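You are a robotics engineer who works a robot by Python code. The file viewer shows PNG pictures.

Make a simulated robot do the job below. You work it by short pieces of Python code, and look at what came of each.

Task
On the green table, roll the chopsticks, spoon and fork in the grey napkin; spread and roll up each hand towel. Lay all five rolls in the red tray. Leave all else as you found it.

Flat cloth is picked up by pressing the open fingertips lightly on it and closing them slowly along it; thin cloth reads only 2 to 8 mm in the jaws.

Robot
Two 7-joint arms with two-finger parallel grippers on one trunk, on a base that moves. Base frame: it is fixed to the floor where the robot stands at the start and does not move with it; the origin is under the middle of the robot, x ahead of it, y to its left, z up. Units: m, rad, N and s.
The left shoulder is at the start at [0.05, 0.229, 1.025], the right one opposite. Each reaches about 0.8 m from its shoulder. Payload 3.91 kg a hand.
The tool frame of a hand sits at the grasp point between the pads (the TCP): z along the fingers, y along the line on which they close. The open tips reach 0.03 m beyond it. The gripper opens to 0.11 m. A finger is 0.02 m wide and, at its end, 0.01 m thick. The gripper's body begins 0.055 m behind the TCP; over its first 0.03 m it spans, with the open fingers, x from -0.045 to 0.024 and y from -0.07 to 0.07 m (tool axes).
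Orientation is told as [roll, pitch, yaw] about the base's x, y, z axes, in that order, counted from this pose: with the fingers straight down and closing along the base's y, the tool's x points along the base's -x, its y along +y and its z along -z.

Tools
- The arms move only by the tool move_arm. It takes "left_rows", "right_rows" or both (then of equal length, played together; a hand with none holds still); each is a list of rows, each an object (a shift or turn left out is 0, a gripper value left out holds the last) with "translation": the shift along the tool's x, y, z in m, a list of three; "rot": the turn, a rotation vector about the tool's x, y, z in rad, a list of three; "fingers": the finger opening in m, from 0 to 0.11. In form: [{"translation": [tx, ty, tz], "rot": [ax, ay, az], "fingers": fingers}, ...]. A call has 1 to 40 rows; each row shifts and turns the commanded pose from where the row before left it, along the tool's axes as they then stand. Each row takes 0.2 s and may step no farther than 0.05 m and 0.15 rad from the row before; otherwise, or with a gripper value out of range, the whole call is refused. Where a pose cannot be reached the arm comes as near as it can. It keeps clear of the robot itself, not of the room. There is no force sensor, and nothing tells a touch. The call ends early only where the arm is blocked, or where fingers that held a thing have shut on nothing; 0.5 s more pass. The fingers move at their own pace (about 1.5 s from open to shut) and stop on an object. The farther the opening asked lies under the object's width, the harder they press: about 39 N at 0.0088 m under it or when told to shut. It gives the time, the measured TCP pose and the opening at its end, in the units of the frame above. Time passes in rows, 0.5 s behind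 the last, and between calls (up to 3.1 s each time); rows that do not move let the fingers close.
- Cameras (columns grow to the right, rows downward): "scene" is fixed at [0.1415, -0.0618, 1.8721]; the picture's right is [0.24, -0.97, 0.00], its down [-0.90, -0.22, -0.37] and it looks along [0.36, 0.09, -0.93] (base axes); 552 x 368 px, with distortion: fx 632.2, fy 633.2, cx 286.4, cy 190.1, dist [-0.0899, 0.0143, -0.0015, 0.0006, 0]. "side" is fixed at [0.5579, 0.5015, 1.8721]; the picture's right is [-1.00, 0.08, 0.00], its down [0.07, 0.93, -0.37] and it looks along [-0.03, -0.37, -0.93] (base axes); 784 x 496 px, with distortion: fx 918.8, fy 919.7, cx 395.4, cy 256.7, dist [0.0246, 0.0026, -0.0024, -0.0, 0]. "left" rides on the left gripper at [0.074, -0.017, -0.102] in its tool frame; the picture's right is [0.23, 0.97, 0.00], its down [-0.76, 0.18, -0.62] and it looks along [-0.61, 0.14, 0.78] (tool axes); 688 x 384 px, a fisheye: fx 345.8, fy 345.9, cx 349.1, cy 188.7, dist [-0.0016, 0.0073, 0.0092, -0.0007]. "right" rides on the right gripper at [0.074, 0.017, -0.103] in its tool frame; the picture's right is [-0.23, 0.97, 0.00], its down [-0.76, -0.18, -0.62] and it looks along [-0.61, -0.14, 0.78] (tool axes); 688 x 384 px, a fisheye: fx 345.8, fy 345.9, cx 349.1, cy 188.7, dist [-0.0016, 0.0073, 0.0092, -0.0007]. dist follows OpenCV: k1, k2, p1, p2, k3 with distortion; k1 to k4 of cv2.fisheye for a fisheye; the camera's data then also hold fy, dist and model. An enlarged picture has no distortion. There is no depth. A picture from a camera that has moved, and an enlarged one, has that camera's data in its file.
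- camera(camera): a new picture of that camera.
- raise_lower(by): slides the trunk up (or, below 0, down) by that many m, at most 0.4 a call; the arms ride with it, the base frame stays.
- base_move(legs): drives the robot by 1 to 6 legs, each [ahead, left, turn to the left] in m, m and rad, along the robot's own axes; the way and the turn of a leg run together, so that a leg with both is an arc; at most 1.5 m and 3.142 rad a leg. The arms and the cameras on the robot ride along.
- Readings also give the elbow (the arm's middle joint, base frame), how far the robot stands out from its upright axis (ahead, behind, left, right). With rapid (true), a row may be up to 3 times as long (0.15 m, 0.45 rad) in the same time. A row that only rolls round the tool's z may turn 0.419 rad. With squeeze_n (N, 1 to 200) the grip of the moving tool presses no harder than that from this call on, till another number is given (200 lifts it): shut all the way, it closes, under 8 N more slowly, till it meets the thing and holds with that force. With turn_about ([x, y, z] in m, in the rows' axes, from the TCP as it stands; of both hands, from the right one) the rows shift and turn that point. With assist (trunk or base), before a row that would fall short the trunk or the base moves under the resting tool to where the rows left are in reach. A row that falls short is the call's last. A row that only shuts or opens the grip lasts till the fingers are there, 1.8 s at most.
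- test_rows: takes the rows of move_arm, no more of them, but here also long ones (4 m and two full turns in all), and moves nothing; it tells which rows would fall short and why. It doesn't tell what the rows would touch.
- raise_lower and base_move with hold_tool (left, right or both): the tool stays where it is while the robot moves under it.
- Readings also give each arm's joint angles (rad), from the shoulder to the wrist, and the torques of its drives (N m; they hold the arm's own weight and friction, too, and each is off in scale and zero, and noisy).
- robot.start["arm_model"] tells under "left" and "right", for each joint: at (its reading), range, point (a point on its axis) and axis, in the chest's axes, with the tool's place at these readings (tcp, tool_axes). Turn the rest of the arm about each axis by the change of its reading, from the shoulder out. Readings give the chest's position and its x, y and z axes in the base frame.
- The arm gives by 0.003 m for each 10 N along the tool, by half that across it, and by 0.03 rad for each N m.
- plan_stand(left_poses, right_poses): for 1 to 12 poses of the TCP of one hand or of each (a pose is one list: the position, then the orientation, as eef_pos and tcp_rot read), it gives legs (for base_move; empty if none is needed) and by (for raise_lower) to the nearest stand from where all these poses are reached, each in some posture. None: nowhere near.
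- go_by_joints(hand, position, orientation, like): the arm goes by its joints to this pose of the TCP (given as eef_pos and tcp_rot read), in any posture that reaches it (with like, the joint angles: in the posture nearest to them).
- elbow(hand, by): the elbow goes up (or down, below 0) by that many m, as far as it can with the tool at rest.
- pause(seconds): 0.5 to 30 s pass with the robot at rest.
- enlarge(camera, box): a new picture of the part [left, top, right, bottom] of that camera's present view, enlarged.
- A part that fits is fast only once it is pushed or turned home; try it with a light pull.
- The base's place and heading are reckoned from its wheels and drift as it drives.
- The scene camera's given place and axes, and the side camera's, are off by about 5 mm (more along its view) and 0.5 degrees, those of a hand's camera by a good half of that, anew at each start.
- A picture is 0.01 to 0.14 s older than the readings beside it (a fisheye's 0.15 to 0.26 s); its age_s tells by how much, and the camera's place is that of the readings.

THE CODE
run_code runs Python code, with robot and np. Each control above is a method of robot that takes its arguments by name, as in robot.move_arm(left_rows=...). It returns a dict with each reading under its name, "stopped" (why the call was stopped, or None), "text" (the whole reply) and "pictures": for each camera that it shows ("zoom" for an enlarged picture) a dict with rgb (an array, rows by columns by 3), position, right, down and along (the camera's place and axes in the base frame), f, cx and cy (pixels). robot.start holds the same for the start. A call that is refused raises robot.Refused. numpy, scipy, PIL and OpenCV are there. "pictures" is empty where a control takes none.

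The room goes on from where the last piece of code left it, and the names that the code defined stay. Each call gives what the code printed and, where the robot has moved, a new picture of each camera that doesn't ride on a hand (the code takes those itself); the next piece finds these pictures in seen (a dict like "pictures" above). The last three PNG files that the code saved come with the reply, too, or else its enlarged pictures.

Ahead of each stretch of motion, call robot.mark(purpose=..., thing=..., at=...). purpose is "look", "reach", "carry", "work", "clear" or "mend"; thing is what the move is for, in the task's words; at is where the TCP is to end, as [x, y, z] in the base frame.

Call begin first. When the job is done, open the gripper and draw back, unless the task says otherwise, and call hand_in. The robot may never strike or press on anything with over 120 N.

Request:
begin()

```text
The code runs in /workdir/runs/start0.
t: 0.0
left_eef_pos: [0.4919, 0.2622, 0.9362]
left_tcp_rot: [-0.003, -0.003, -0.002]
left_opening: 0.11
left_joint angles: [1.854, 0.857, -1.653, 1.599, 1.761, -1.693, 0.745]
left_joint torques: [13.56, -1.7, 6.38, -1.3, -0.04, -0.06, -0.03]
left_elbow: [0.26, 0.45, 1.0842]
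right_eef_pos: [0.3987, -0.1203, 0.9427]
right_tcp_rot: [0.002, 0.003, -0.009]
right_opening: 0.11
right_joint angles: [1.819, 0.653, -1.51, 1.927, -1.307, 1.696, -1.834]
right_joint torques: [11.96, 0.4, 5.8, -0.76, -0.1, -0.04, -0.26]
right_elbow: [0.3001, -0.401, 1.089]
trunk travel left (down, up): [-0.245, 0.258]
robot x, y, heading: [-0.0008, -0.002, -0.003]
stands out: [0.54, 0.3, 0.52, 0.46]
chest position: [-0.0002, -0.0, 1.0251]
chest axes: [[1.0, 0.0, 0.0], [0.0, 1.0, 0.0], [0.0, 0.0, 1.0]]
at 0 s; pictures: scene, side
```

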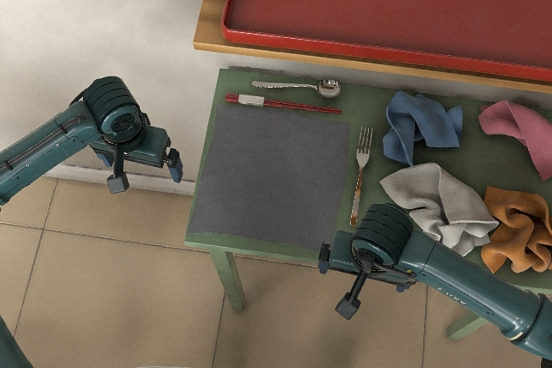

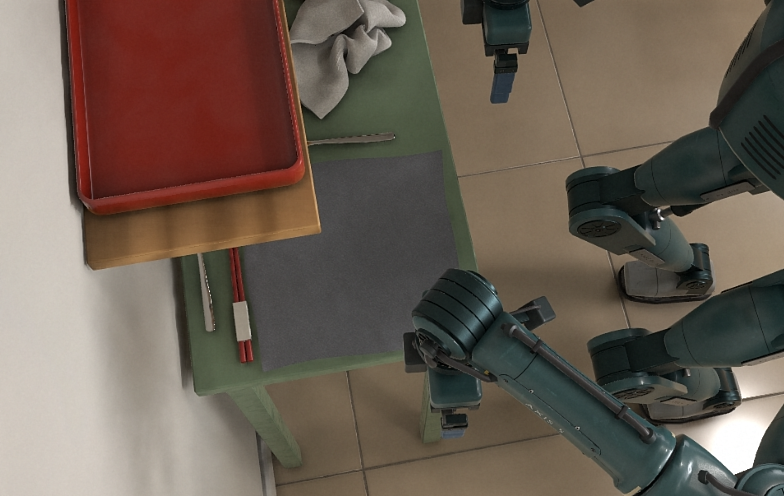

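```python
import numpy as np, cv2, json
from PIL import Image
print(robot.start.keys())
for k,v in robot.start.items():
    if k not in ('pictures','text'): print(k, v)
for c,p in robot.start['pictures'].items():
    print(c,{k:v for k,v in p.items() if k!='rgb'})
L=robot.camera(camera='left'); R=robot.camera(camera='right')
Image.fromarray(L['pictures']['left']['rgb']).save('l.png')
Image.fromarray(R['pictures']['right']['rgb']).save('r.png')
S=robot.camera(camera='scene')
Image.fromarray(S['pictures']['scene']['rgb']).resize((1656,1104),Image.LANCZOS).save('s.png')
print({k:v for k,v in R['pictures']['right'].items() if k!='rgb'})
```

```text
dict_keys(['stopped', 'text', 't', 'left_eef_pos', 'left_tcp_rot', 'left_opening', 'left_joint angles', 'left_joint torques', 'left_elbow', 'right_eef_pos', 'right_tcp_rot', 'right_opening', 'right_joint angles', 'right_joint torques', 'right_elbow', 'trunk travel left (down, up)', 'robot x, y, heading', 'stands out', 'chest position', 'chest axes', 'pictures', 'arm_model'])
stopped None
t 0.0
left_eef_pos [0.4919, 0.2622, 0.9362]
left_tcp_rot [-0.003, -0.003, -0.002]
left_opening 0.11
left_joint angles [1.854, 0.857, -1.653, 1.599, 1.761, -1.693, 0.745]
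left_joint torques [13.56, -1.7, 6.38, -1.3, -0.04, -0.06, -0.03]
left_elbow [0.26, 0.45, 1.0842]
right_eef_pos [0.3987, -0.1203, 0.9427]
right_tcp_rot [0.002, 0.003, -0.009]
right_opening 0.11
right_joint angles [1.819, 0.653, -1.51, 1.927, -1.307, 1.696, -1.834]
right_joint torques [11.96, 0.4, 5.8, -0.76, -0.1, -0.04, -0.26]
right_elbow [0.3001, -0.401, 1.089]
trunk travel left (down, up) [-0.245, 0.258]
robot x, y, heading [-0.0008, -0.002, -0.003]
stands out [0.54, 0.3, 0.52, 0.46]
chest position [-0.0002, -0.0, 1.0251]
chest axes [[1.0, 0.0, 0.0], [0.0, 1.0, 0.0], [0.0, 0.0, 1.0]]
arm_model {'left': {'at': [1.85389, 0.85643, -1.6523, 1.5982, 1.76086, -1.69279, 0.74456], 'range': [[-1.15192, 2.96706], [-0.40143, 2.56563], [-2.56563, 2.56563], [0.03491, 2.51327], [-2.86234, 2.86234], [-2.00713, 2.00713], [-3.00197, 3.00197]], 'point': [[0.05, 0.1646, 0.0], [0.05, 0.229, 0.0], [0.1085, 0.2993, 0.017], [0.2599, 0.4501, 0.0594], [0.3428, 0.4002, 0.0753], [0.4914, 0.2628, 0.1012], [0.4916, 0.2626, 0.0462]], 'axis': [[0.0, -1.0, 0.0], [-0.2793, 0.0, 0.9602], [-0.6291, -0.7555, -0.183], [0.2194, 0.0533, -0.9742], [-0.7282, 0.6735, -0.1271], [-0.6791, -0.7341, 0.0008], [-0.0035, 0.0043, 1.0]], 'slides': [False, False, False, False, False, False, False], 'tcp': [0.492, 0.262, -0.0888], 'tool_axes': [[-1.0, 0.0019, -0.0035], [0.0019, 1.0, -0.0043], [0.0035, -0.0043, -1.0]]}, 'right': {'at': [1.81828, 0.65223, -1.50954, 1.92632, -1.30708, 1.69716, -1.83504], 'range': [[-1.15192, 2.96706], [-0.40143, 2.56563], [-2.56563, 2.56563], [0.03491, 2.51327], [-2.86234, 2.86234], [-2.00713, 2.00713], [-3.00197, 3.00197]], 'point': [[0.05, -0.1646, 0.0], [0.05, -0.229, 0.0], [0.1217, -0.2854, 0.0181], [0.3003, -0.4013, 0.0645], [0.3445, -0.3155, 0.0818], [0.3992, -0.1206, 0.1077], [0.399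, -0.1205, 0.0527]], 'axis': [[0.0, -1.0, 0.0], [0.2449, 0.0, -0.9696], [0.7706, -0.6069, 0.1946], [-0.2804, -0.0487, 0.9586], [0.2683, 0.9549, 0.1269], [-0.9629, 0.27, 0.0039], [-0.0035, 0.002, -1.0]], 'slides': [False, False, False, False, False, False, False], 'tcp': [0.3986, -0.1203, -0.0823], 'tool_axes': [[-1.0, 0.009, 0.0035], [0.0091, 1.0, 0.002], [-0.0035, 0.002, -1.0]]}}
scene {'position': array([ 0.1415, -0.0618,  1.8721]), 'right': array([ 0.2375, -0.9714,  0.    ]), 'down': array([-0.9008, -0.2202, -0.3742]), 'along': array([ 0.3635,  0.0889, -0.9273]), 'f': 632.2, 'cx': 286.4, 'cy': 190.1, 'fy': 633.2, 'dist': array([-0.0899,  0.0143, -0.0015,  0.0006,  0.    ]), 'model': 'radial', 'age_s': 0.096}
right {'position': array([ 0.3256, -0.1031,  1.0463]), 'right': array([0.2377, 0.9713, 0.001 ]), 'down': array([ 0.7609, -0.1868,  0.6213]), 'along': array([ 0.6037, -0.1468, -0.7835]), 'f': 345.8, 'cx': 349.1, 'cy': 188.7, 'fy': 345.9, 'dist': array([-0.0016,  0.0073,  0.0092, -0.0007]), 'model': 'fisheye', 'age_s': 0.166}
left {'position': array([0.4182, 0.2458, 1.0374]), 'right': array([-0.2239,  0.9747, -0.0057]), 'down': array([0.7592, 0.1781, 0.6261]), 'along': array([ 0.6112,  0.1358, -0.7798]), 'f': 345.8, 'cx': 349.1, 'cy': 188.7, 'fy': 345.9, 'dist': array([-0.0016,  0.0073,  0.0092, -0.0007]), 'model': 'fisheye', 'age_s': 0.2}
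side {'position': array([0.5579, 0.5015, 1.8721]), 'right': array([-0.9968,  0.0801,  0.    ]), 'down': array([ 0.0745,  0.9271, -0.3673]), 'along': array([-0.0294, -0.3662, -0.9301]), 'f': 918.8, 'cx': 395.4, 'cy': 256.7, 'fy': 919.7, 'dist': array([ 0.0246,  0.0026, -0.0024, -0.    ,  0.    ]), 'model': 'radial', 'age_s': 0.096}
{'position': array([ 0.3256, -0.1031,  1.0463]), 'right': array([0.2377, 0.9713, 0.001 ]), 'down': array([ 0.7609, -0.1868,  0.6213]), 'along': array([ 0.6037, -0.1468, -0.7835]), 'f': 345.8, 'cx': 349.1, 'cy': 188.7, 'fy': 345.9, 'dist': array([-0.0016,  0.0073,  0.0092, -0.0007]), 'model': 'fisheye', 'age_s': 0.166}
at 0 s; pictures: l.png, r.png, s.png
```

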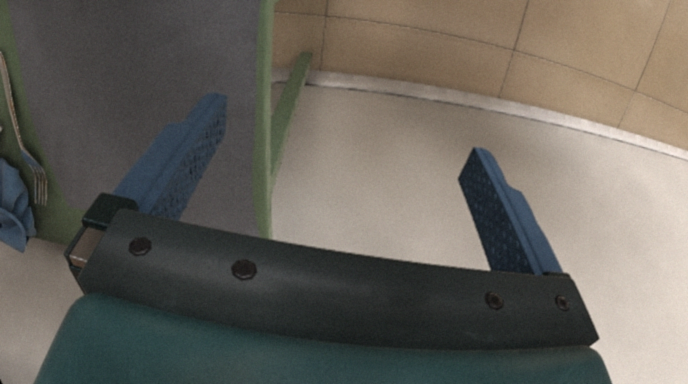

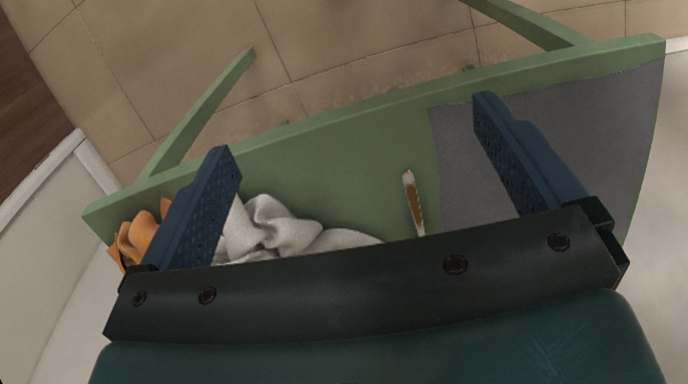

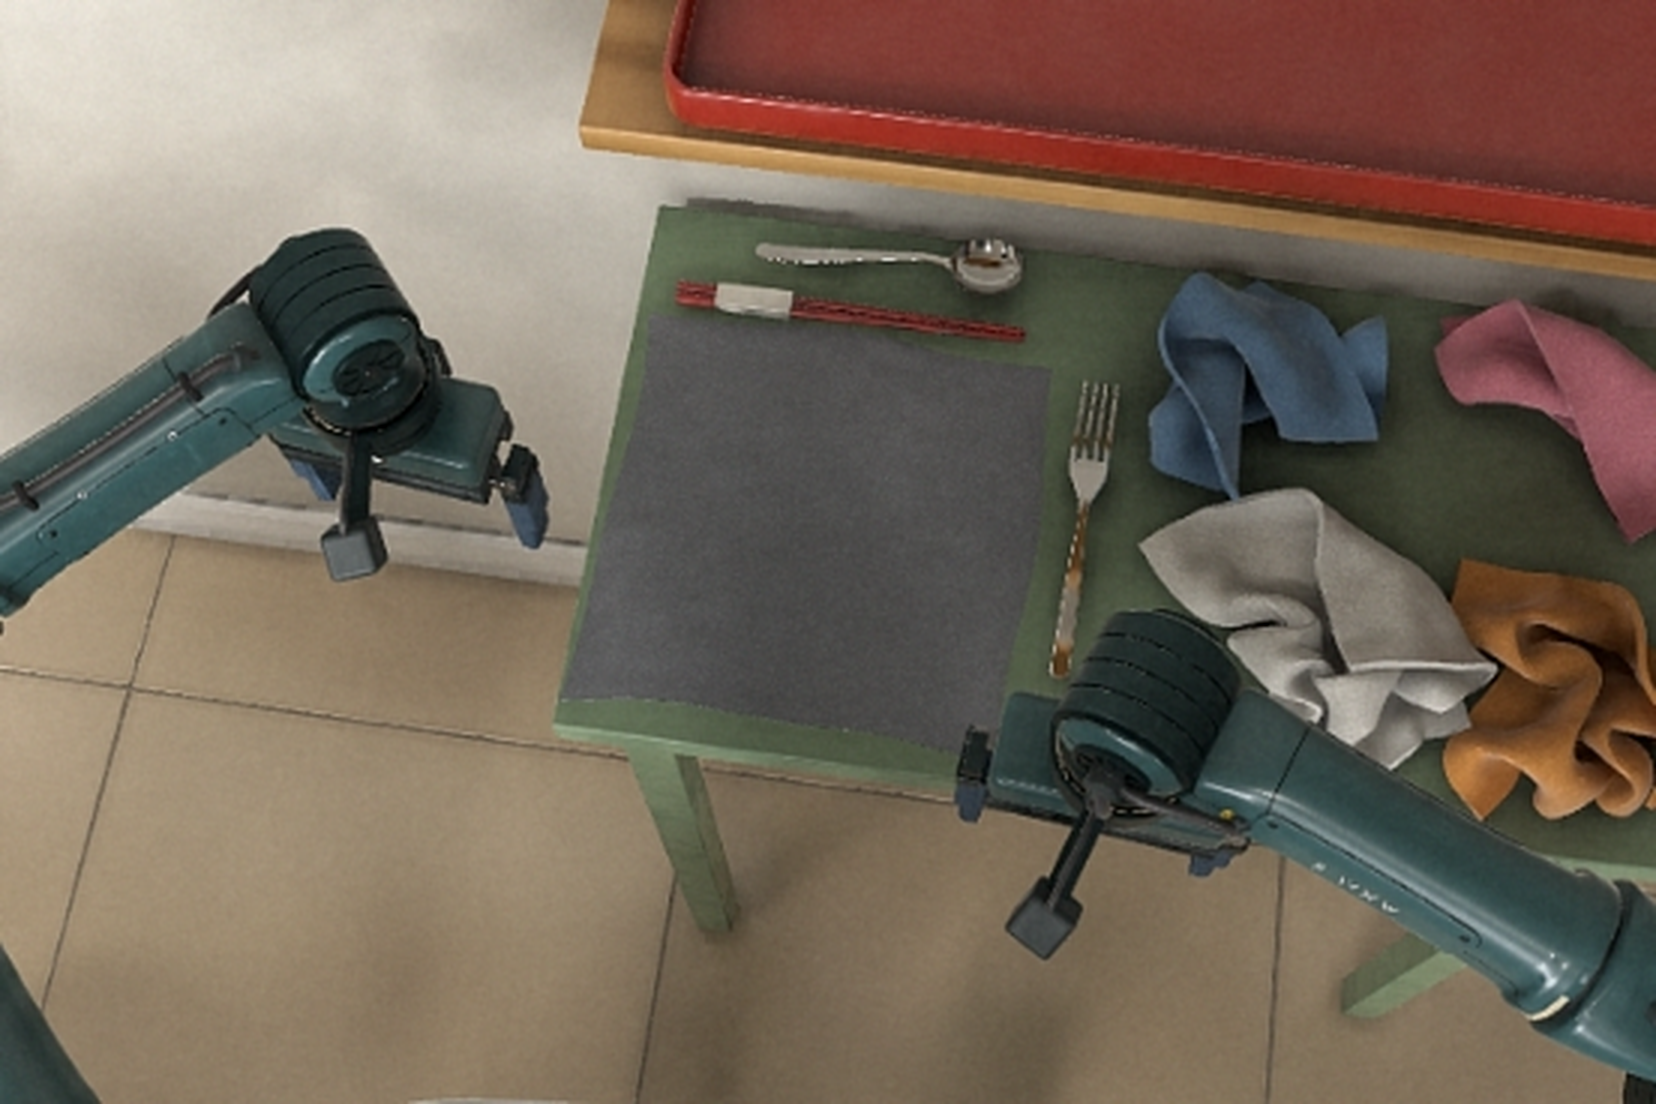

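```python
def ray(p,u,v):
    K=np.array([[p['f'],0,p['cx']],[0,p.get('fy',p['f']),p['cy']],[0,0,1.]])
    pt=np.array([[[u,v]]],float)
    m=p.get('model')
    if m=='fisheye': x=cv2.fisheye.undistortPoints(pt,K,np.array(p['dist'],float))[0,0]
    elif m=='radial': x=cv2.undistortPoints(pt,K,np.array(p['dist'],float))[0,0]
    else: x=np.array([(u-p['cx'])/p['f'],(v-p['cy'])/p.get('fy',p['f'])])
    d=x[0]*np.array(p['right'])+x[1]*np.array(p['down'])+np.array(p['along'])
    return np.array(p['position'],float),d/np.linalg.norm(d)
def onz(p,u,v,z):
    o,d=ray(p,u,v); return o+d*(z-o[2])/d[2]
def tri(*obs):
    A=np.zeros((3,3));b=np.zeros(3);rs=[]
    for p,u,v in obs:
        o,d=ray(p,u,v);M=np.eye(3)-np.outer(d,d);A+=M;b+=M@o;rs.append((o,M))
    x=np.linalg.solve(A,b)
    return x,[round(float(np.linalg.norm(M@(x-o))),4) for o,M in rs]
def proj(p,X):
    X=np.asarray(X,float); sh=X.shape[:-1]
    Rm=np.array([p['right'],p['down'],p['along']],float)
    c=(X.reshape(-1,3)-np.array(p['position']))@Rm.T
    m=p.get('model'); fy=p.get('fy',p['f'])
    if m=='fisheye':
        r=np.hypot(c[:,0],c[:,1])+1e-12; th=np.arctan2(r,c[:,2]); k=p['dist']
        td=th*(1+k[0]*th**2+k[1]*th**4+k[2]*th**6+k[3]*th**8)
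        x=td*c[:,0]/r; y=td*c[:,1]/r
        x[th>1.5]=99
    else:
        x=c[:,0]/c[:,2]; y=c[:,1]/c[:,2]
        if m=='radial':
            k1,k2,p1,p2,k3=p['dist']; r2=x*x+y*y; rad=1+k1*r2+k2*r2**2+k3*r2**3
            x,y=x*rad+2*p1*x*y+p2*(r2+2*x*x), y*rad+p1*(r2+2*y*y)+2*p2*x*y
    return np.stack([x*p['f']+p['cx'],y*fy+p['cy']],-1).reshape(sh+(2,))
def ortho(p,z,xr=(0.38,0.95),yr=(-0.7,0.25),res=0.0007,grid=0.05,name=None):
    xs=np.arange(xr[1],xr[0],-res); ys=np.arange(yr[1],yr[0],-res)
    Y,X=np.meshgrid(ys,xs)
    uv=proj(p,np.stack([X,Y,np.full_like(X,z)],-1)).astype(np.float32)
    im=cv2.remap(p['rgb'],uv[...,0],uv[...,1],cv2.INTER_CUBIC)
    if grid:
        ov=im.copy()
        for x in np.arange(np.ceil(xr[0]/grid)*grid,xr[1],grid):
            r=int(round((xr[1]-x)/res)); cv2.line(ov,(0,r),(im.shape[1],r),(255,255,0),1)
        for y in np.arange(np.ceil(yr[0]/grid)*grid,yr[1],grid):
            c=int(round((yr[1]-y)/res)); cv2.line(ov,(c,0),(c,im.shape[0]),(255,255,0),1)
        im=cv2.addWeighted(im,0.78,ov,0.22,0)
        for x in np.arange(np.ceil(xr[0]/grid)*grid,xr[1],grid):
            r=int(round((xr[1]-x)/res)); cv2.putText(im,'%.2f'%x,(2,r-2),0,0.45,(255,255,0),1)
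        for y in np.arange(np.ceil(yr[0]/grid)*grid,yr[1],grid):
            c=int(round((yr[1]-y)/res)); cv2.putText(im,'%.2f'%y,(c+2,12),0,0.45,(255,255,0),1)
    if name: Image.fromarray(im).save(name)
    return im
def save(p,name,s=2,flip=False,gam=None):
    im=p['rgb']
    if flip: im=im[::-1,::-1]
    if gam: im=(255*(im/255.)**gam).astype(np.uint8)
    Image.fromarray(np.ascontiguousarray(im)).resize((int(im.shape[1]*s),int(im.shape[0]*s)),Image.LANCZOS).save(name)
sc=S['pictures']['scene']; sd=robot.camera(camera='side')['pictures']['side']
pl0=L['pictures']['left']; pr0=R['pictures']['right']
sc0,sd0=sc,sd
save(sd,'sd.png',2)
z=robot.enlarge(camera='scene',box=[180,50,400,270])['pictures']['zoom']; print({k:v for k,v in z.items() if k!='rgb'}, z['rgb'].shape)
save(z,'z1.png',1)
z2=robot.enlarge(camera='scene',box=[352,70,552,290])['pictures']['zoom']; save(z2,'z2.png',1)
```

```text
{'position': array([ 0.1415, -0.0618,  1.8721]), 'right': array([ 0.2375, -0.9714,  0.    ]), 'down': array([-0.9008, -0.2202, -0.3742]), 'along': array([ 0.3635,  0.0889, -0.9273]), 'f': 1065.4, 'cx': 269.8, 'cy': 237.0, 'age_s': 0.096} (372, 552, 3)
at 0 s; pictures: sd.png, z1.png, z2.png
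```

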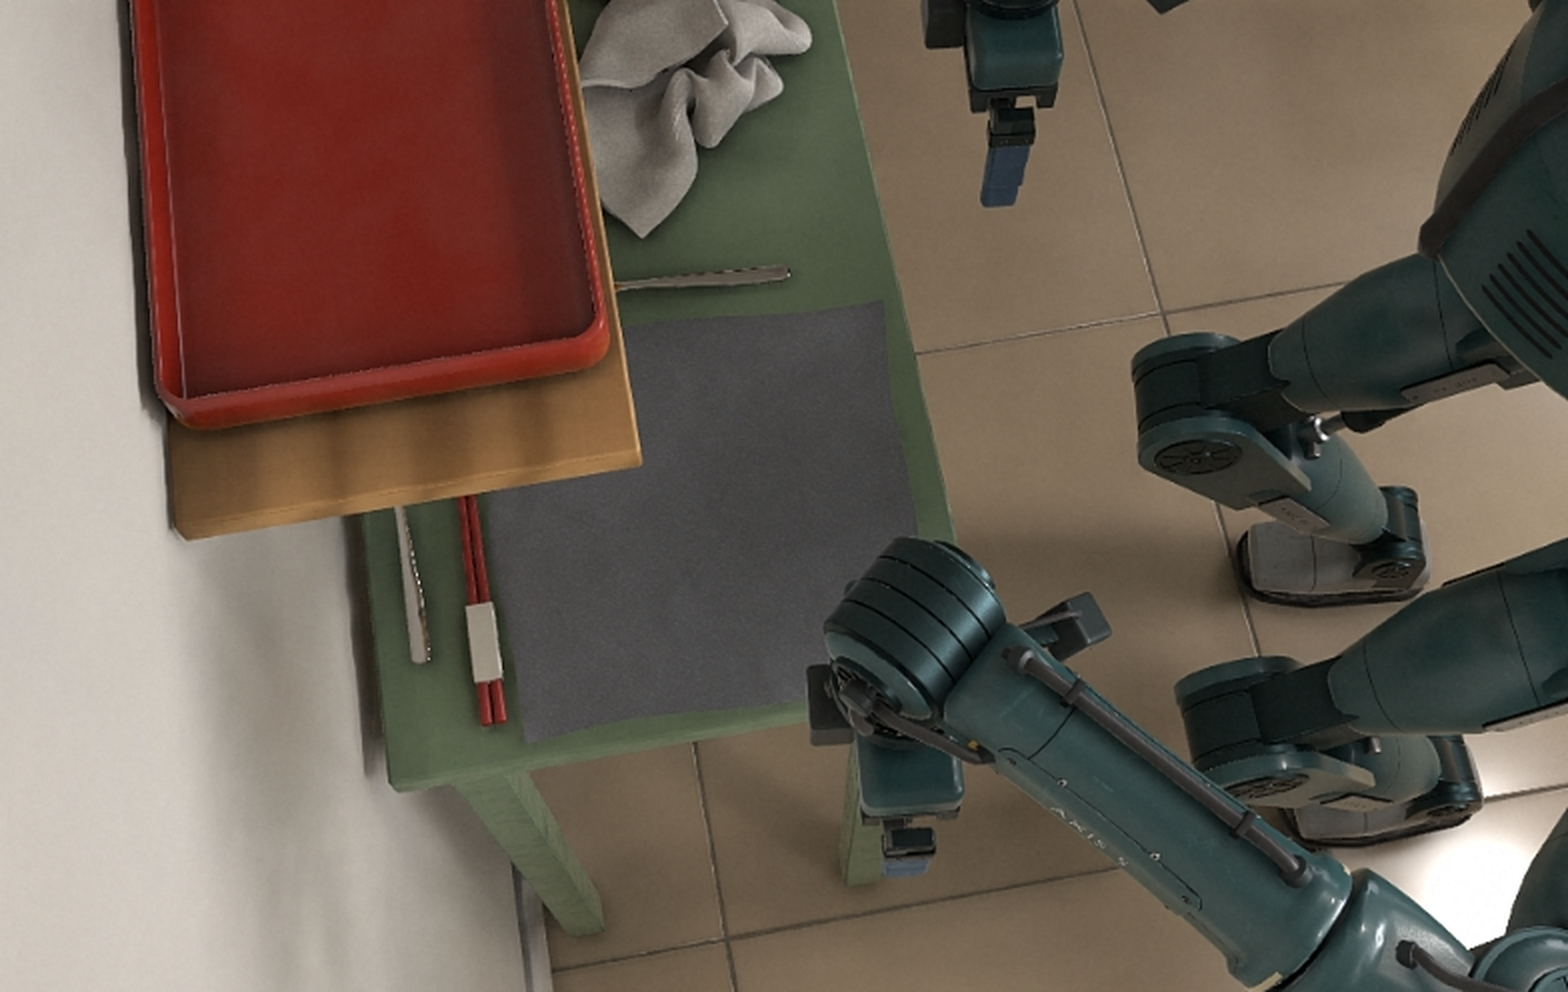

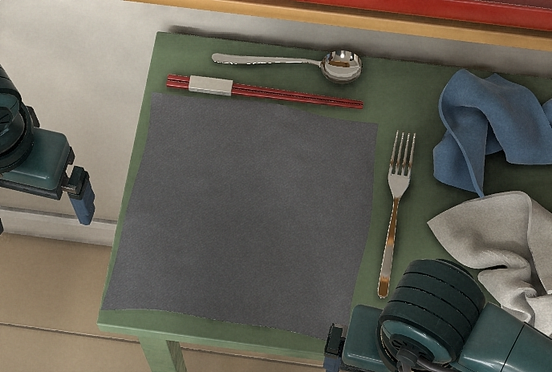

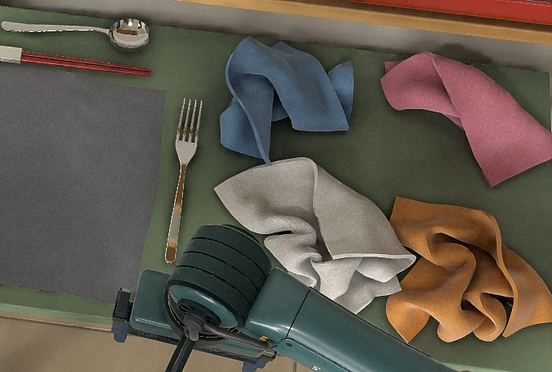

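```python
def s3(u,v): return (sc,(u+0.5)/3-0.5,(v+0.5)/3-0.5)
def d2(u,v): return (sd,(u+0.5)/2-0.5,(v+0.5)/2-0.5)
print('table far-left',tri(s3(660,206),d2(390,783)))
print('napkin far-left',tri(s3(651,316),d2(526,743)))
print('fork end',tri(s3(1059,677),d2(792,272)))
print('spoon end',tri(s3(755,250),d2(421,664)))
print('chop end',tri(s3(677,293),d2(494,724)))
print('white corner',tri(s3(1140,546),d2(642,238)))
print('shelf front-left top',tri(s3(581,125),d2(640,452)))
print('shelf front-left bot',tri(s3(583,146),d2(641,465)))
print('tray rim corner',tri(s3(675,78),d2(598,330)))
print('napkin near right', tri((pr0,427,108),d2(883,301)))
print('fork end', tri((pr0,408,170),d2(792,272),s3(1059,677)))
print('table near-left', tri((pr0,665,40),s3(555,725)))
print('leg foot',tri(s3(715,935),d2(865,884)))
```

```text
table far-left (array([0.77561614, 0.23128931, 0.80842209]), [0.0032, 0.0032])
napkin far-left (array([0.69510058, 0.21379658, 0.8084522 ]), [0.0029, 0.0029])
fork end (array([ 0.51423218, -0.08707615,  0.81503175]), [0.005, 0.005])
spoon end (array([0.75617635, 0.16090434, 0.81171309]), [0.0029, 0.0029])
chop end (array([0.71340735, 0.20146964, 0.81166349]), [0.003, 0.003])
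white corner (array([ 0.60917108, -0.11913401,  0.8147116 ]), [0.0034, 0.0034])
shelf front-left top (array([0.60005507, 0.18338799, 1.15561026]), [0.0039, 0.0039])
shelf front-left bot (array([0.59993119, 0.1836709 , 1.14052797]), [0.0028, 0.0028])
tray rim corner (array([0.61311537, 0.13999294, 1.18649126]), [0.004, 0.004])
napkin near right (array([ 0.45230523, -0.06874334,  0.79544719]), [0.0012, 0.0012])
fork end (array([ 0.51426594, -0.09198047,  0.79956268]), [0.0056, 0.0045, 0.0094])
table near-left (array([0.42702003, 0.1989972 , 0.77668806]), [0.0026, 0.0026])
leg foot (array([ 0.46024593,  0.16885777, -0.00401969]), [0.005, 0.005])
at 0 s; pictures: none, as the robot has not moved
```

```python
ortho(z2,0.80,xr=(0.35,0.85),yr=(-0.7,0.27),name='o1.png')
ortho(sd,0.80,xr=(0.35,0.85),yr=(-0.7,0.27),name='o2.png')
ortho(pr0,0.80,xr=(0.35,0.85),yr=(-0.7,0.27),name='o3.png')
```

```text
at 0 s; pictures: o1.png, o2.png, o3.png
```

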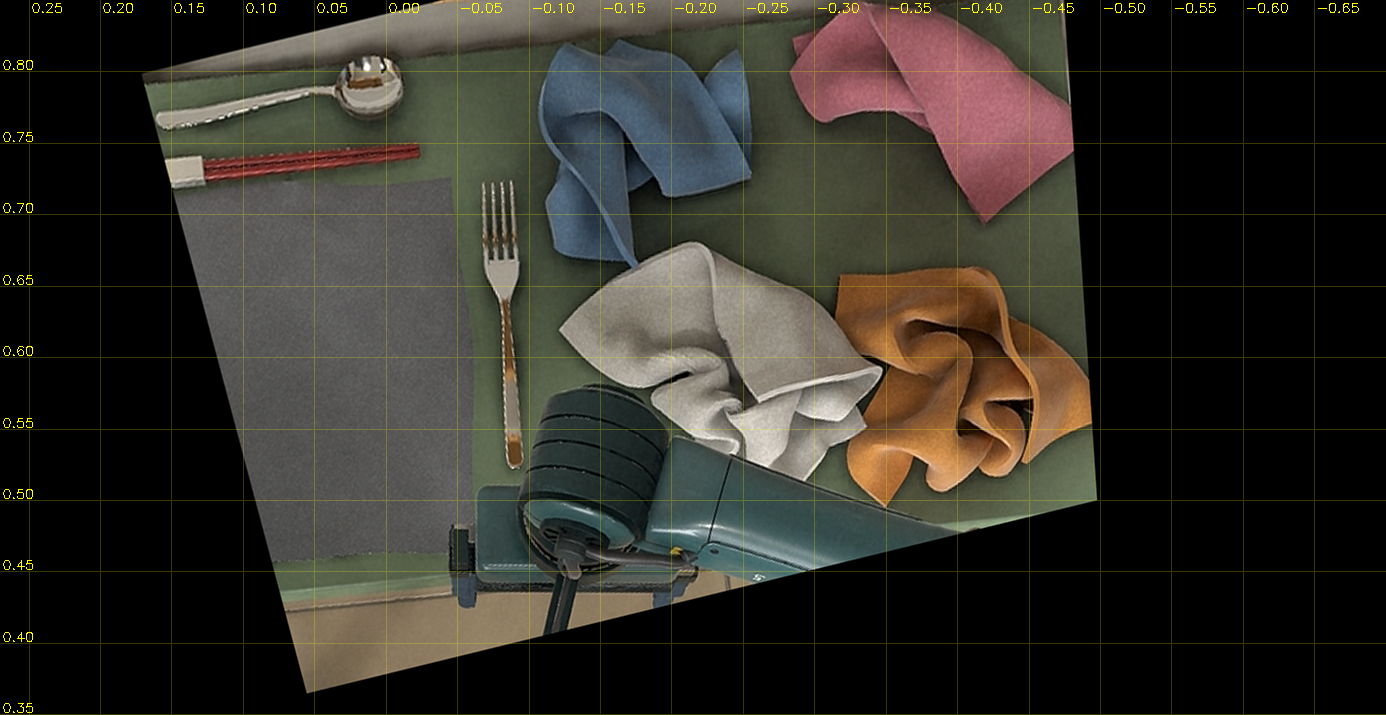

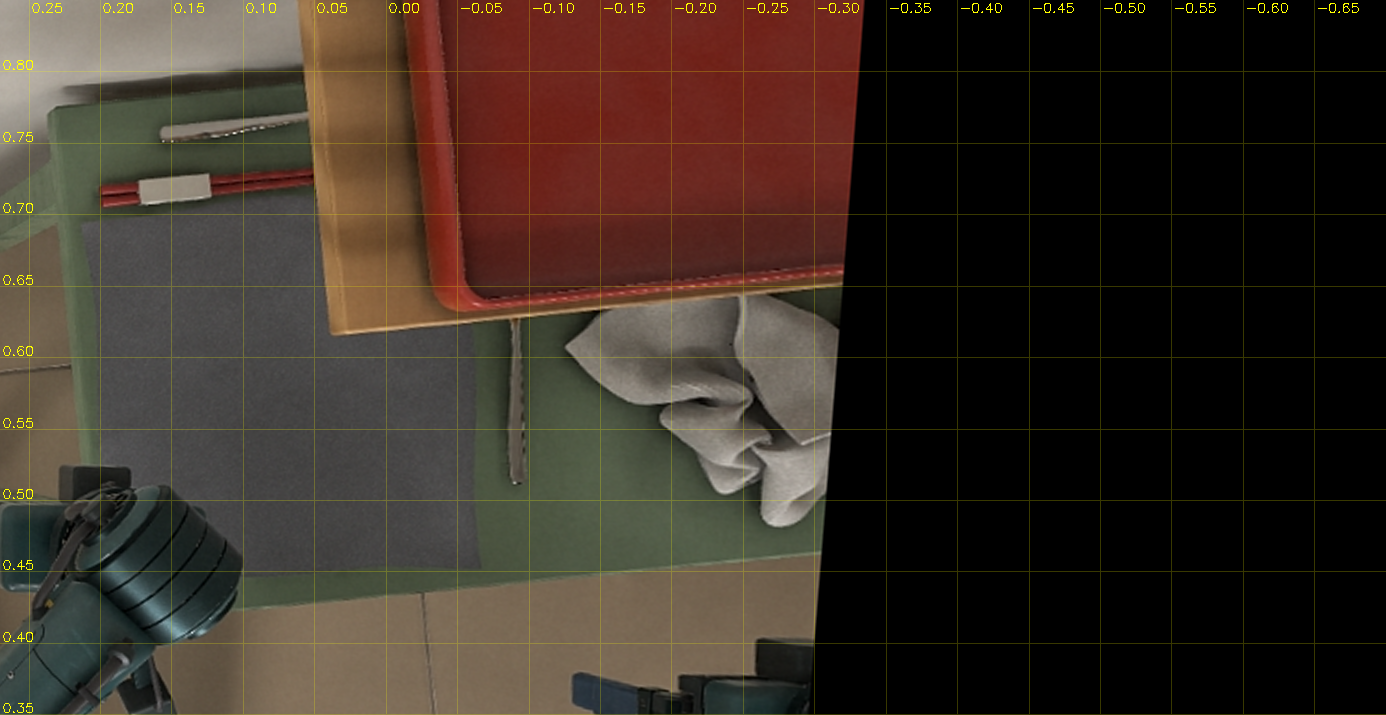

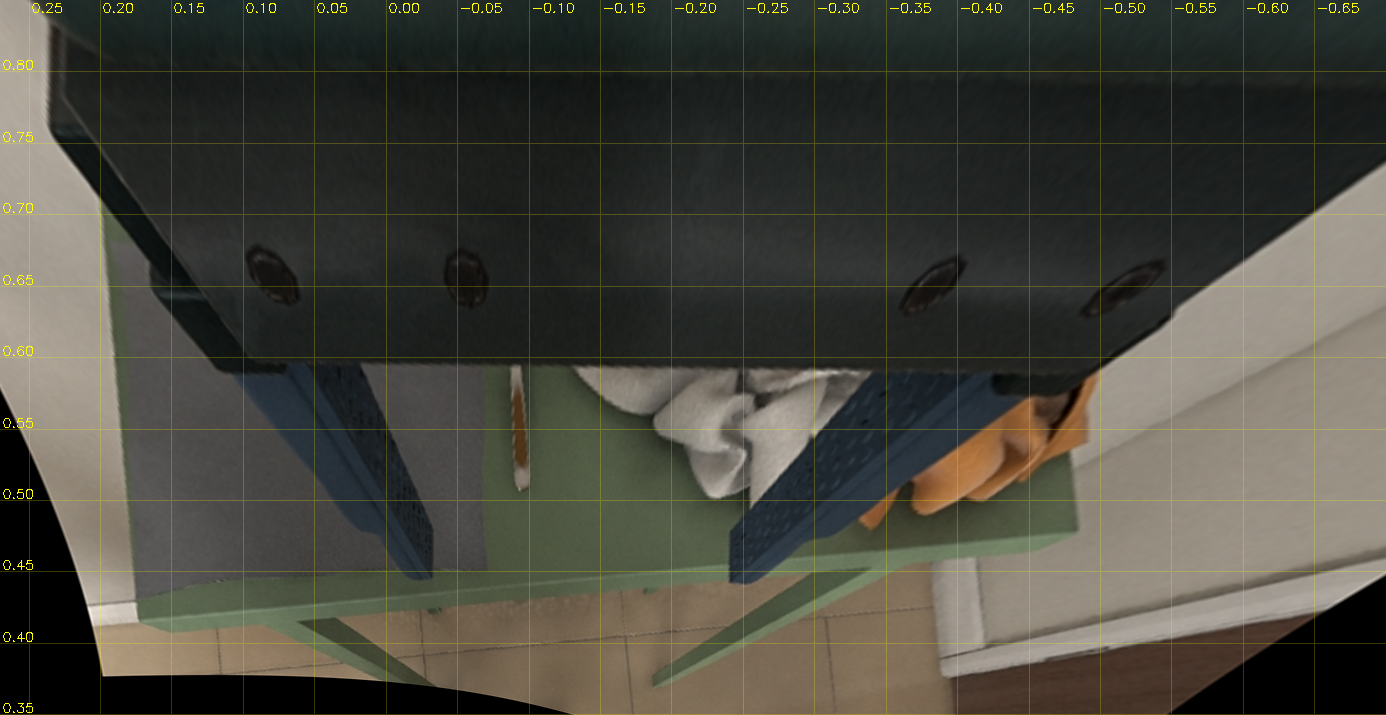

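```python
def zoom(cam,box):
    return robot.enlarge(camera=cam,box=[int(b) for b in box])['pictures']['zoom']
a=zoom('scene',[215,62,353,154]); save(a,'z1.png',2)
b=zoom('scene',[370,80,520,180]); save(b,'z2.png',2)
c=zoom('scene',[378,160,552,276]); save(c,'z3.png',2)
```

```text
at 0 s; pictures: z1.png, z2.png, z3.png
```

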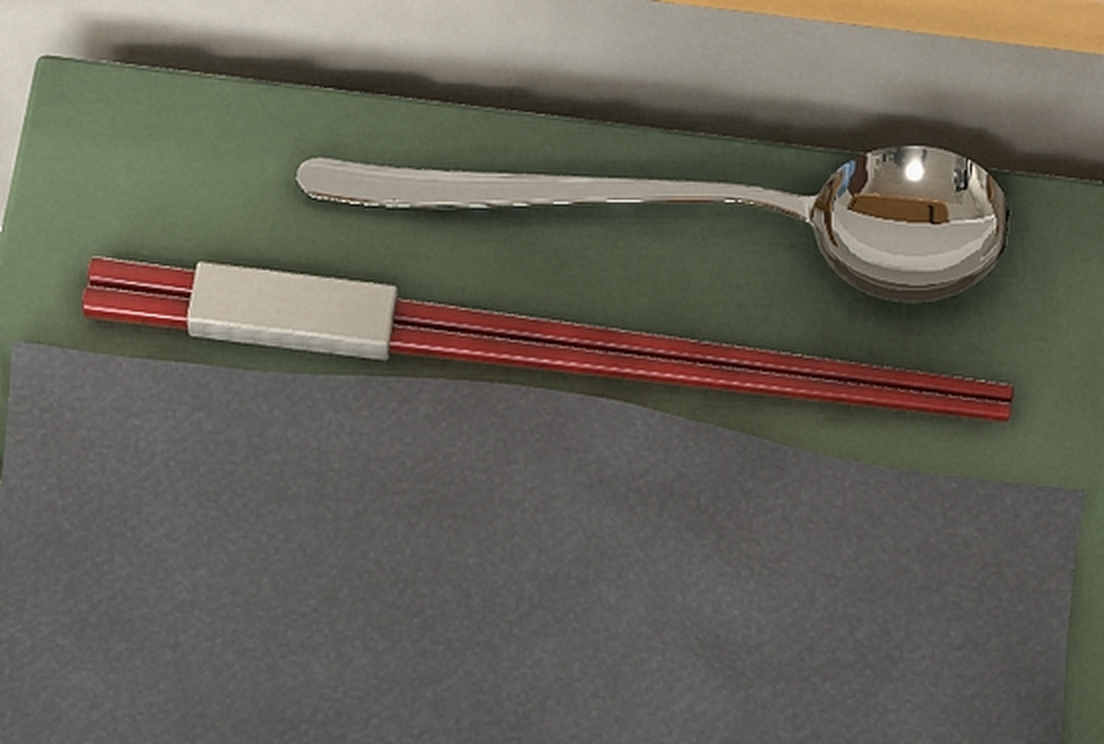

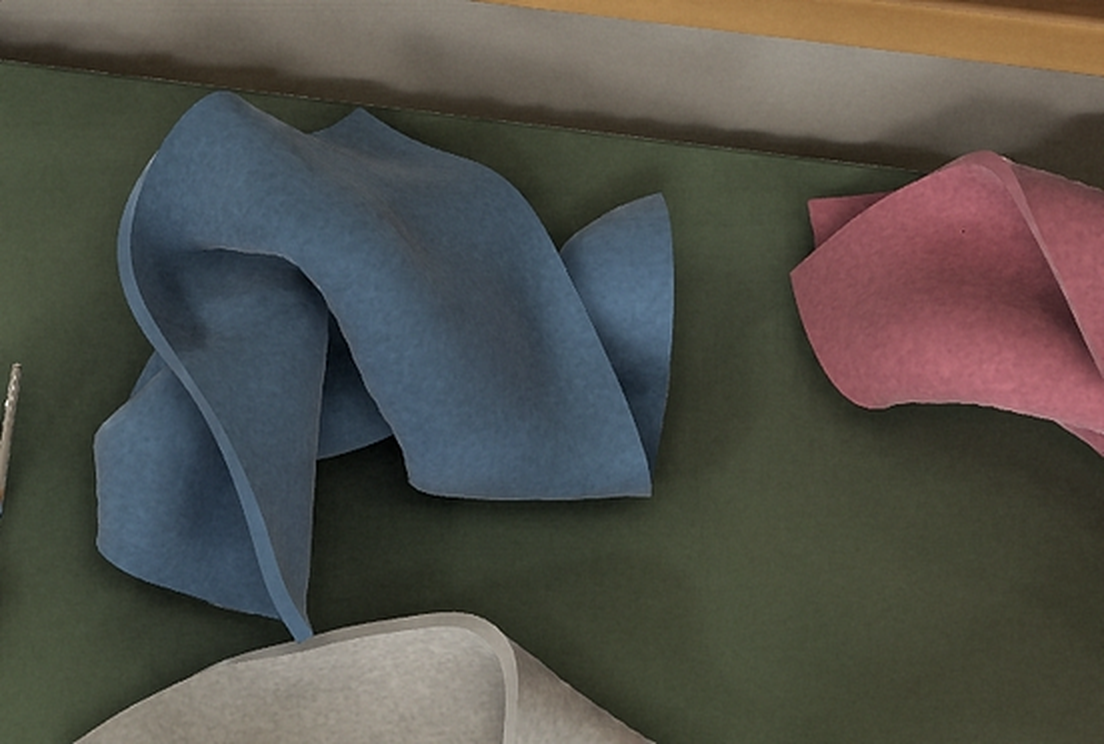

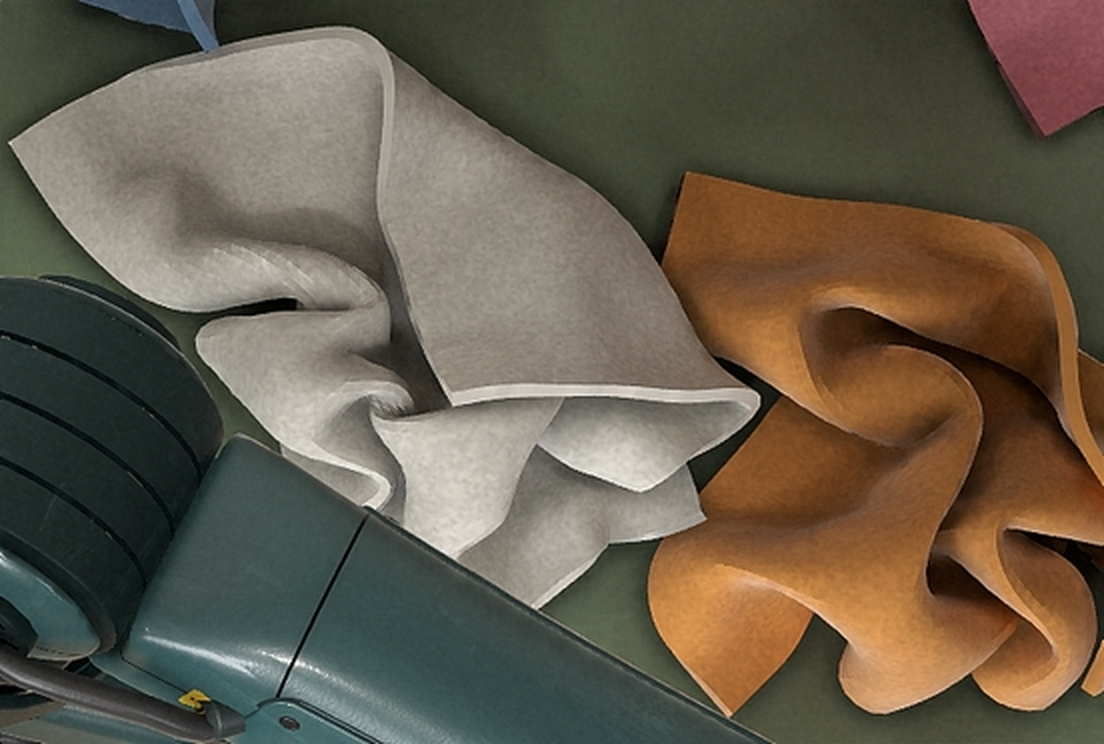

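```python
from scipy.spatial.transform import Rotation as Rot, Slerp
PSI=0.095
U=np.array([np.cos(PSI),np.sin(PSI),0]);V=np.array([-np.sin(PSI),np.cos(PSI),0]);Z=np.array([0,0,1.])
O=np.array([0.416,0.204,0.0])
def toT(p): p=np.asarray(p,float)-O; return np.round([p@U,p@V,p[2]],4)
def W(u,v,z): return O+u*U+v*V+z*Z
print('shelf back top',toT(onz(*d2(175,520),1.15)), toT(onz(*d2(168,425),1.15)))
print('shelf front',toT(onz(*d2(640,452),1.15)),toT(onz(*d2(570,5),1.15)))
print('tray rim',[toT(onz(*d2(*q),1.18)) for q in [(160,390),(135,5),(600,320),(555,5),(400,368)]])
print('tray floor',[toT(onz(*d2(*q),1.153)) for q in [(185,395),(160,5)]])
print('table far',toT(onz(*d2(390,783),0.8)),toT(onz(*d2(363,520),0.8)))
print('skirting floor',toT(onz(*d2(552,975),0.0)),toT(onz(*s3(300,560),0.0)),toT(onz(*s3(580,587),0.0)))
print('tri skirting top', [toT(onz(*s3(300,510),zz)) for zz in (0.07,0.1)], [toT(onz(*d2(522,975),zz)) for zz in (0.07,0.1)])
print('feet',onz(*d2(1238,560),0.02),onz(*d2(1283,820),0.02))
for zz in (0.4,0.45,0.5,0.55): print('knees',zz,onz(*d2(1132,400),zz),onz(*d2(1176,720),zz))
print('leg',toT(onz(*d2(865,884),0)),toT(onz(*d2(585,932),0)))
print('spoon handle',[toT(onz(*d2(*q),0.808)) for q in [(421,660),(402,515)]], [toT(onz(a,u/2,v/2,0.808)) for u,v in [(300,180),(600,186),(800,205),(910,222)]])
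print('table far (scene)',[toT(onz(a,u/2,v/2,0.8)) for u,v in [(38,58),(700,135),(1100,182)]])
a1=zoom('side',[60,180,300,340]); save(a1,'z1.png',1.5)
```

```text
shelf back top [ 0.3756 -0.0404  1.15  ] [ 0.3762 -0.0849  1.15  ]
shelf front [ 0.1786 -0.0375  1.15  ] [ 0.1778 -0.2704  1.15  ]
tray rim [array([ 0.37  , -0.0862,  1.18  ]), array([ 0.3706, -0.2806,  1.18  ]), array([ 0.186 , -0.0871,  1.18  ]), array([ 0.1841, -0.2486,  1.18  ]), array([ 0.2713, -0.0792,  1.18  ])]
tray floor [array([ 0.3674, -0.0964,  1.153 ]), array([ 0.367 , -0.3006,  1.153 ])]
table far [ 0.3597 -0.0069  0.8   ] [ 0.3603 -0.1768  0.8   ]
skirting floor [ 0.3614 -0.0009  0.    ] [0.3748 0.4688 0.    ] [0.3883 0.1627 0.    ]
tri skirting top [array([0.4046, 0.4568, 0.07  ]), array([0.3929, 0.4452, 0.1   ])] [array([0.3825, 0.0046, 0.07  ]), array([0.3789, 0.0093, 0.1   ])]
feet [ 0.02651306 -0.1361817   0.02      ] [0.02857786 0.14543859 0.02      ]
knees 0.4 [ 0.20329225 -0.16140266  0.4       ] [0.20998303 0.12936371 0.4       ]
knees 0.45 [ 0.21533654 -0.13888712  0.45      ] [0.22180005 0.14200335 0.45      ]
knees 0.5 [ 0.22738082 -0.11637157  0.5       ] [0.23361708 0.15464299 0.5       ]
knees 0.55 [ 0.2394251  -0.09385603  0.55      ] [0.24543411 0.16728263 0.55      ]
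leg [ 0.0373 -0.0351  0.    ] [ 0.3234 -0.037   0.    ]
spoon handle [array([ 0.3327, -0.0768,  0.808 ]), array([ 0.3347, -0.1725,  0.808 ])] [array([ 0.3378, -0.0787,  0.808 ]), array([ 0.3467, -0.1515,  0.808 ]), array([ 0.3484, -0.2006,  0.808 ]), array([ 0.3475, -0.2277,  0.808 ])]
table far (scene) [array([ 0.3678, -0.0072,  0.8   ]), array([ 0.3695, -0.1733,  0.8   ]), array([ 0.3704, -0.2726,  0.8   ])]
at 0 s; pictures: z1.png
```

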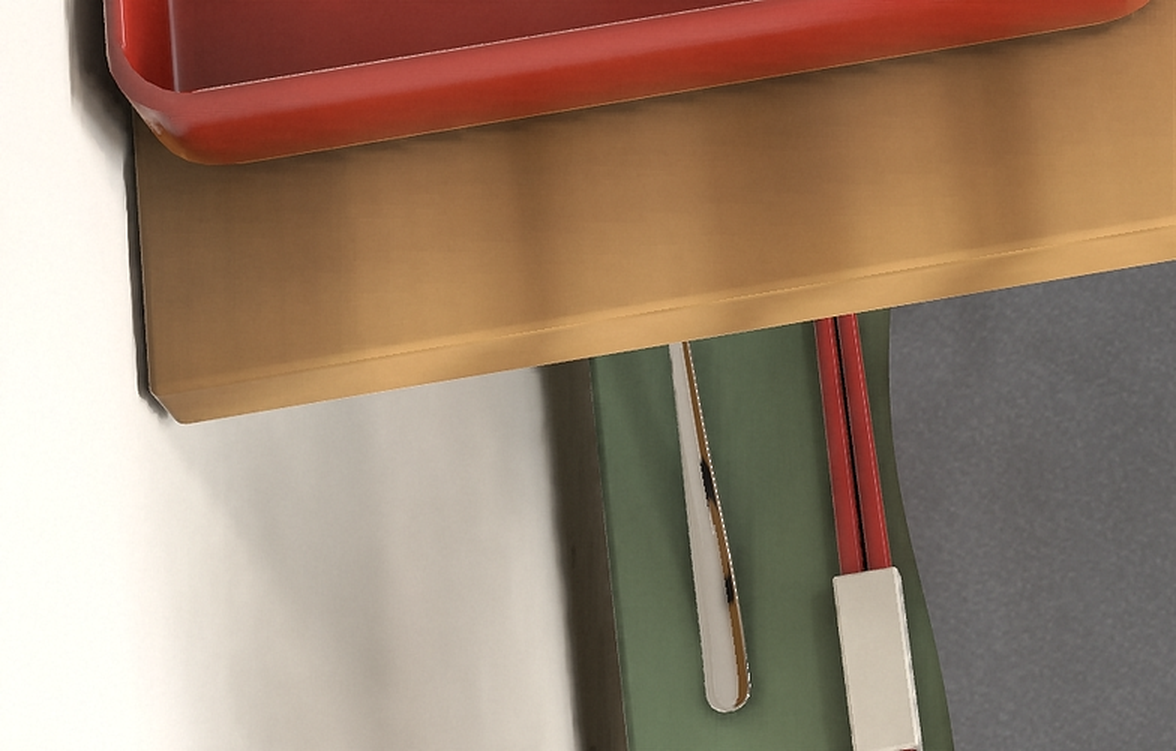

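```python
R0=np.diag([-1.,1,-1])
def Rx(a): return Rot.from_rotvec([a,0,0]).as_matrix()
def Ry(a): return Rot.from_rotvec([0,a,0]).as_matrix()
def Rz(a): return Rot.from_rotvec([0,0,a]).as_matrix()
def rpy2R(r): return Rz(r[2])@Ry(r[1])@Rx(r[0])@R0
def R2rpy(Rm): return Rot.from_matrix(Rm@R0.T).as_euler('xyz')
D=np.pi/180
def RT(yaw=0,pitch=0,roll=0): return Rz(PSI)@Ry(pitch*D)@Rx(roll*D)@Rz(yaw*D)@R0
st={'last':robot.start}; cmd={}; fing={'left':0.11,'right':0.11}
def meas(h,r=None):
    r=r or st['last']; return np.array(r[h+'_eef_pos'],float),rpy2R(r[h+'_tcp_rot'])
def sync(hs=('left','right')):
    for h in hs: cmd[h]=meas(h)
sync()
def tip(h):
    p,Rm=meas(h); return toT(p+0.03*Rm[:,2])
def P(u,v,z,yaw=0,pitch=0,roll=0,f=None,n=None,Rm=None):
    Rm=RT(yaw,pitch,roll) if Rm is None else Rm
    return dict(p=W(u,v,z)-0.03*Rm[:,2],R=Rm,f=f,n=n)
def HOLD(f=None,n=None): return dict(p=None,R=None,f=f,n=n)
def plan(left=None,right=None,step=0.04,rstep=0.13,smooth=0):
    wps={h:w for h,w in (('left',left),('right',right)) if w}
    ns=max(len(w) for w in wps.values())
    cur={h:(cmd[h][0].copy(),cmd[h][1].copy(),fing[h]) for h in wps}
    seq={h:[cur[h]] for h in wps}
    for i in range(ns):
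        tg={};n=1;nf=None
        for h,w in wps.items():
            x=w[i] if i<len(w) and w[i] is not None else HOLD()
            p=cur[h][0] if x['p'] is None else x['p']; Rm=cur[h][1] if x['R'] is None else x['R']
            f=cur[h][2] if x['f'] is None else x['f']
            tg[h]=(p,Rm,f,x.get('ramp',False))
            a=Rot.from_matrix(cur[h][1].T@Rm).magnitude(); d=np.linalg.norm(p-cur[h][0])
            if x['n']: n=max(n,x['n'],int(np.ceil(d/0.049)),int(np.ceil(a/0.148)))
            else: n=max(n,int(np.ceil(d/step)),int(np.ceil(a/rstep)))
        for h in wps:
            p0,Ra,f0=cur[h];p1,Rb,f1,ramp=tg[h]
            rv=Rot.from_matrix(Ra.T@Rb).as_rotvec()
            t0=p0+0.03*Ra[:,2];t1=p1+0.03*Rb[:,2]
            for k in range(1,n+1):
                s=k/n;Rm=Ra@Rot.from_rotvec(rv*s).as_matrix()
                seq[h].append((t0+(t1-t0)*s-0.03*Rm[:,2],Rm,f0+(f1-f0)*s if ramp else f1))
            cur[h]=(p1,Rb,f1)
    for h in wps:
        for it in range(smooth):
            ps=np.array([s[0] for s in seq[h]]);q=ps.copy();q[1:-1]=0.25*ps[:-2]+0.5*ps[1:-1]+0.25*ps[2:]
            seq[h]=[(q[i],s[1],s[2]) for i,s in enumerate(seq[h])]
    return seq
def rows_of(sq):
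    return [dict(translation=[float(x) for x in a[1].T@(b[0]-a[0])],rot=[float(x) for x in Rot.from_matrix(a[1].T@b[1]).as_rotvec()],fingers=float(np.clip(b[2],0,0.11))) for a,b in zip(sq[:-1],sq[1:])]
def report(r=None,hs=('left','right')):
    r=r or st['last']
    for h in hs:
        p,Rm=meas(h,r); e=p-cmd[h][0]
        print(h,'tip',toT(p+0.03*Rm[:,2]),'err mm',np.round([e@U*1e3,e@V*1e3,e[2]*1e3],1),'rot err',np.round(Rot.from_matrix(Rm@cmd[h][1].T).as_rotvec(),3),'open',r[h+'_opening'],'q',np.round(r[h+'_joint angles'],2).tolist(),'tq',r[h+'_joint torques'],'elb',toT(r[h+'_elbow']))
    print('t',r['t'],'stopped',r['stopped'],'chest z',r['chest position'][2])
def run(seq,quiet=False,**kw):
    rows={h:rows_of(s) for h,s in seq.items()}; N=len(next(iter(rows.values())))
    for i in range(0,N,40):
        r=robot.move_arm(**{h+'_rows':rw[i:i+40] for h,rw in rows.items()},**kw)
        st['last']=r
        j=min(i+40,N)
        for h in seq: cmd[h]=(seq[h][j][0],seq[h][j][1]); fing[h]=seq[h][j][2]
        if r['stopped']:
            print('STOPPED',r['text'][:900]); report(r,list(seq)); sync(list(seq)); return r
    if not quiet: report(r,list(seq))
    return r
def go(left=None,right=None,step=0.04,rstep=0.13,smooth=0,quiet=False,**kw): return run(plan(left,right,step,rstep,smooth),quiet=quiet,**kw)
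def test(left=None,right=None,**kw):
    seq=plan(left,right,**kw); rows={h:rows_of(s) for h,s in seq.items()}
    N=len(next(iter(rows.values())))
    if N>40:
        k=int(np.ceil(N/39)); rows={h:rows_of(s[::k]+([s[-1]] if N%k else [])) for h,s in seq.items()}
    r=robot.test_rows(**{h+'_rows':rw for h,rw in rows.items()}); print(N,'rows:',r['text'][:700]); return r
def cam(c): return robot.camera(camera=c)['pictures'][c]
def mark(purpose,thing,at): robot.mark(purpose=purpose,thing=thing,at=[float(x) for x in (at['p'] if isinstance(at,dict) else at)])
# own arm model
AM=robot.start['arm_model']
def fk(h,q,r=None):
    r=r or st['last']; m=AM[h]; Rm=np.eye(3);t=np.zeros(3);pts=[]
    for i in range(7):
        a=np.array(m['axis'][i]);a/=np.linalg.norm(a);pt=np.array(m['point'][i])
        pts.append(Rm@pt+t)
        Ri=Rot.from_rotvec(a*(q[i]-m['at'][i])).as_matrix()
        t=t+Rm@(pt-Ri@pt);Rm=Rm@Ri
    C=np.array(r['chest axes']).T;c=np.array(r['chest position'])
    return C@(Rm@np.array(m['tcp'])+t)+c, C@Rm@np.array(m['tool_axes']).T, [C@x+c for x in pts]
mark('reach','chopsticks',W(0.19,0.10,0.936))
r=robot.base_move(legs=[[0.119,0.016,0.098]]); st['last']=r; print(r['text']); sync(); report()
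```

```text
t: 1.5
left_eef_pos: [0.5841, 0.3299, 0.9361]
left_tcp_rot: [-0.004, -0.004, 0.092]
left_opening: 0.11
left_joint angles: [1.854, 0.857, -1.653, 1.599, 1.761, -1.693, 0.745]
left_joint torques: [13.68, -1.36, 6.24, -1.12, -0.05, -0.04, -0.02]
left_elbow: [0.3349, 0.4949, 1.084]
right_eef_pos: [0.5273, -0.0595, 0.9425]
right_tcp_rot: [0.002, 0.004, 0.085]
right_opening: 0.11
right_joint angles: [1.819, 0.653, -1.51, 1.927, -1.307, 1.696, -1.834]
right_joint torques: [12.06, 0.61, 5.39, -1.24, -0.06, -0.01, -0.19]
right_elbow: [0.456, -0.3491, 1.089]
trunk travel left (down, up): [-0.245, 0.258]
robot x, y, heading: [0.1199, 0.0247, 0.096]
stands out: [0.54, 0.3, 0.52, 0.46]
chest position: [0.119, 0.0226, 1.025]
chest axes: [[0.9955, 0.0949, -0.0003], [-0.0949, 0.9955, -0.0001], [0.0003, 0.0001, 1.0]]
left tip [0.1794 0.1093 0.9061] err mm [0. 0. 0.] rot err [0. 0. 0.] open 0.11 q [1.85, 0.86, -1.65, 1.6, 1.76, -1.69, 0.74] tq [13.68, -1.36, 6.24, -1.12, -0.05, -0.04, -0.02] elb [-0.0531  0.2973  1.084 ]
right tip [ 0.0857 -0.2728  0.9125] err mm [0. 0. 0.] rot err [0. 0. 0.] open 0.11 q [1.82, 0.65, -1.51, 1.93, -1.31, 1.7, -1.83] tq [12.06, 0.61, 5.39, -1.24, -0.06, -0.01, -0.19] elb [-0.0126 -0.5544  1.089 ]
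t 1.5 stopped None chest z 1.025
at 2 s; pictures: scene, side
```

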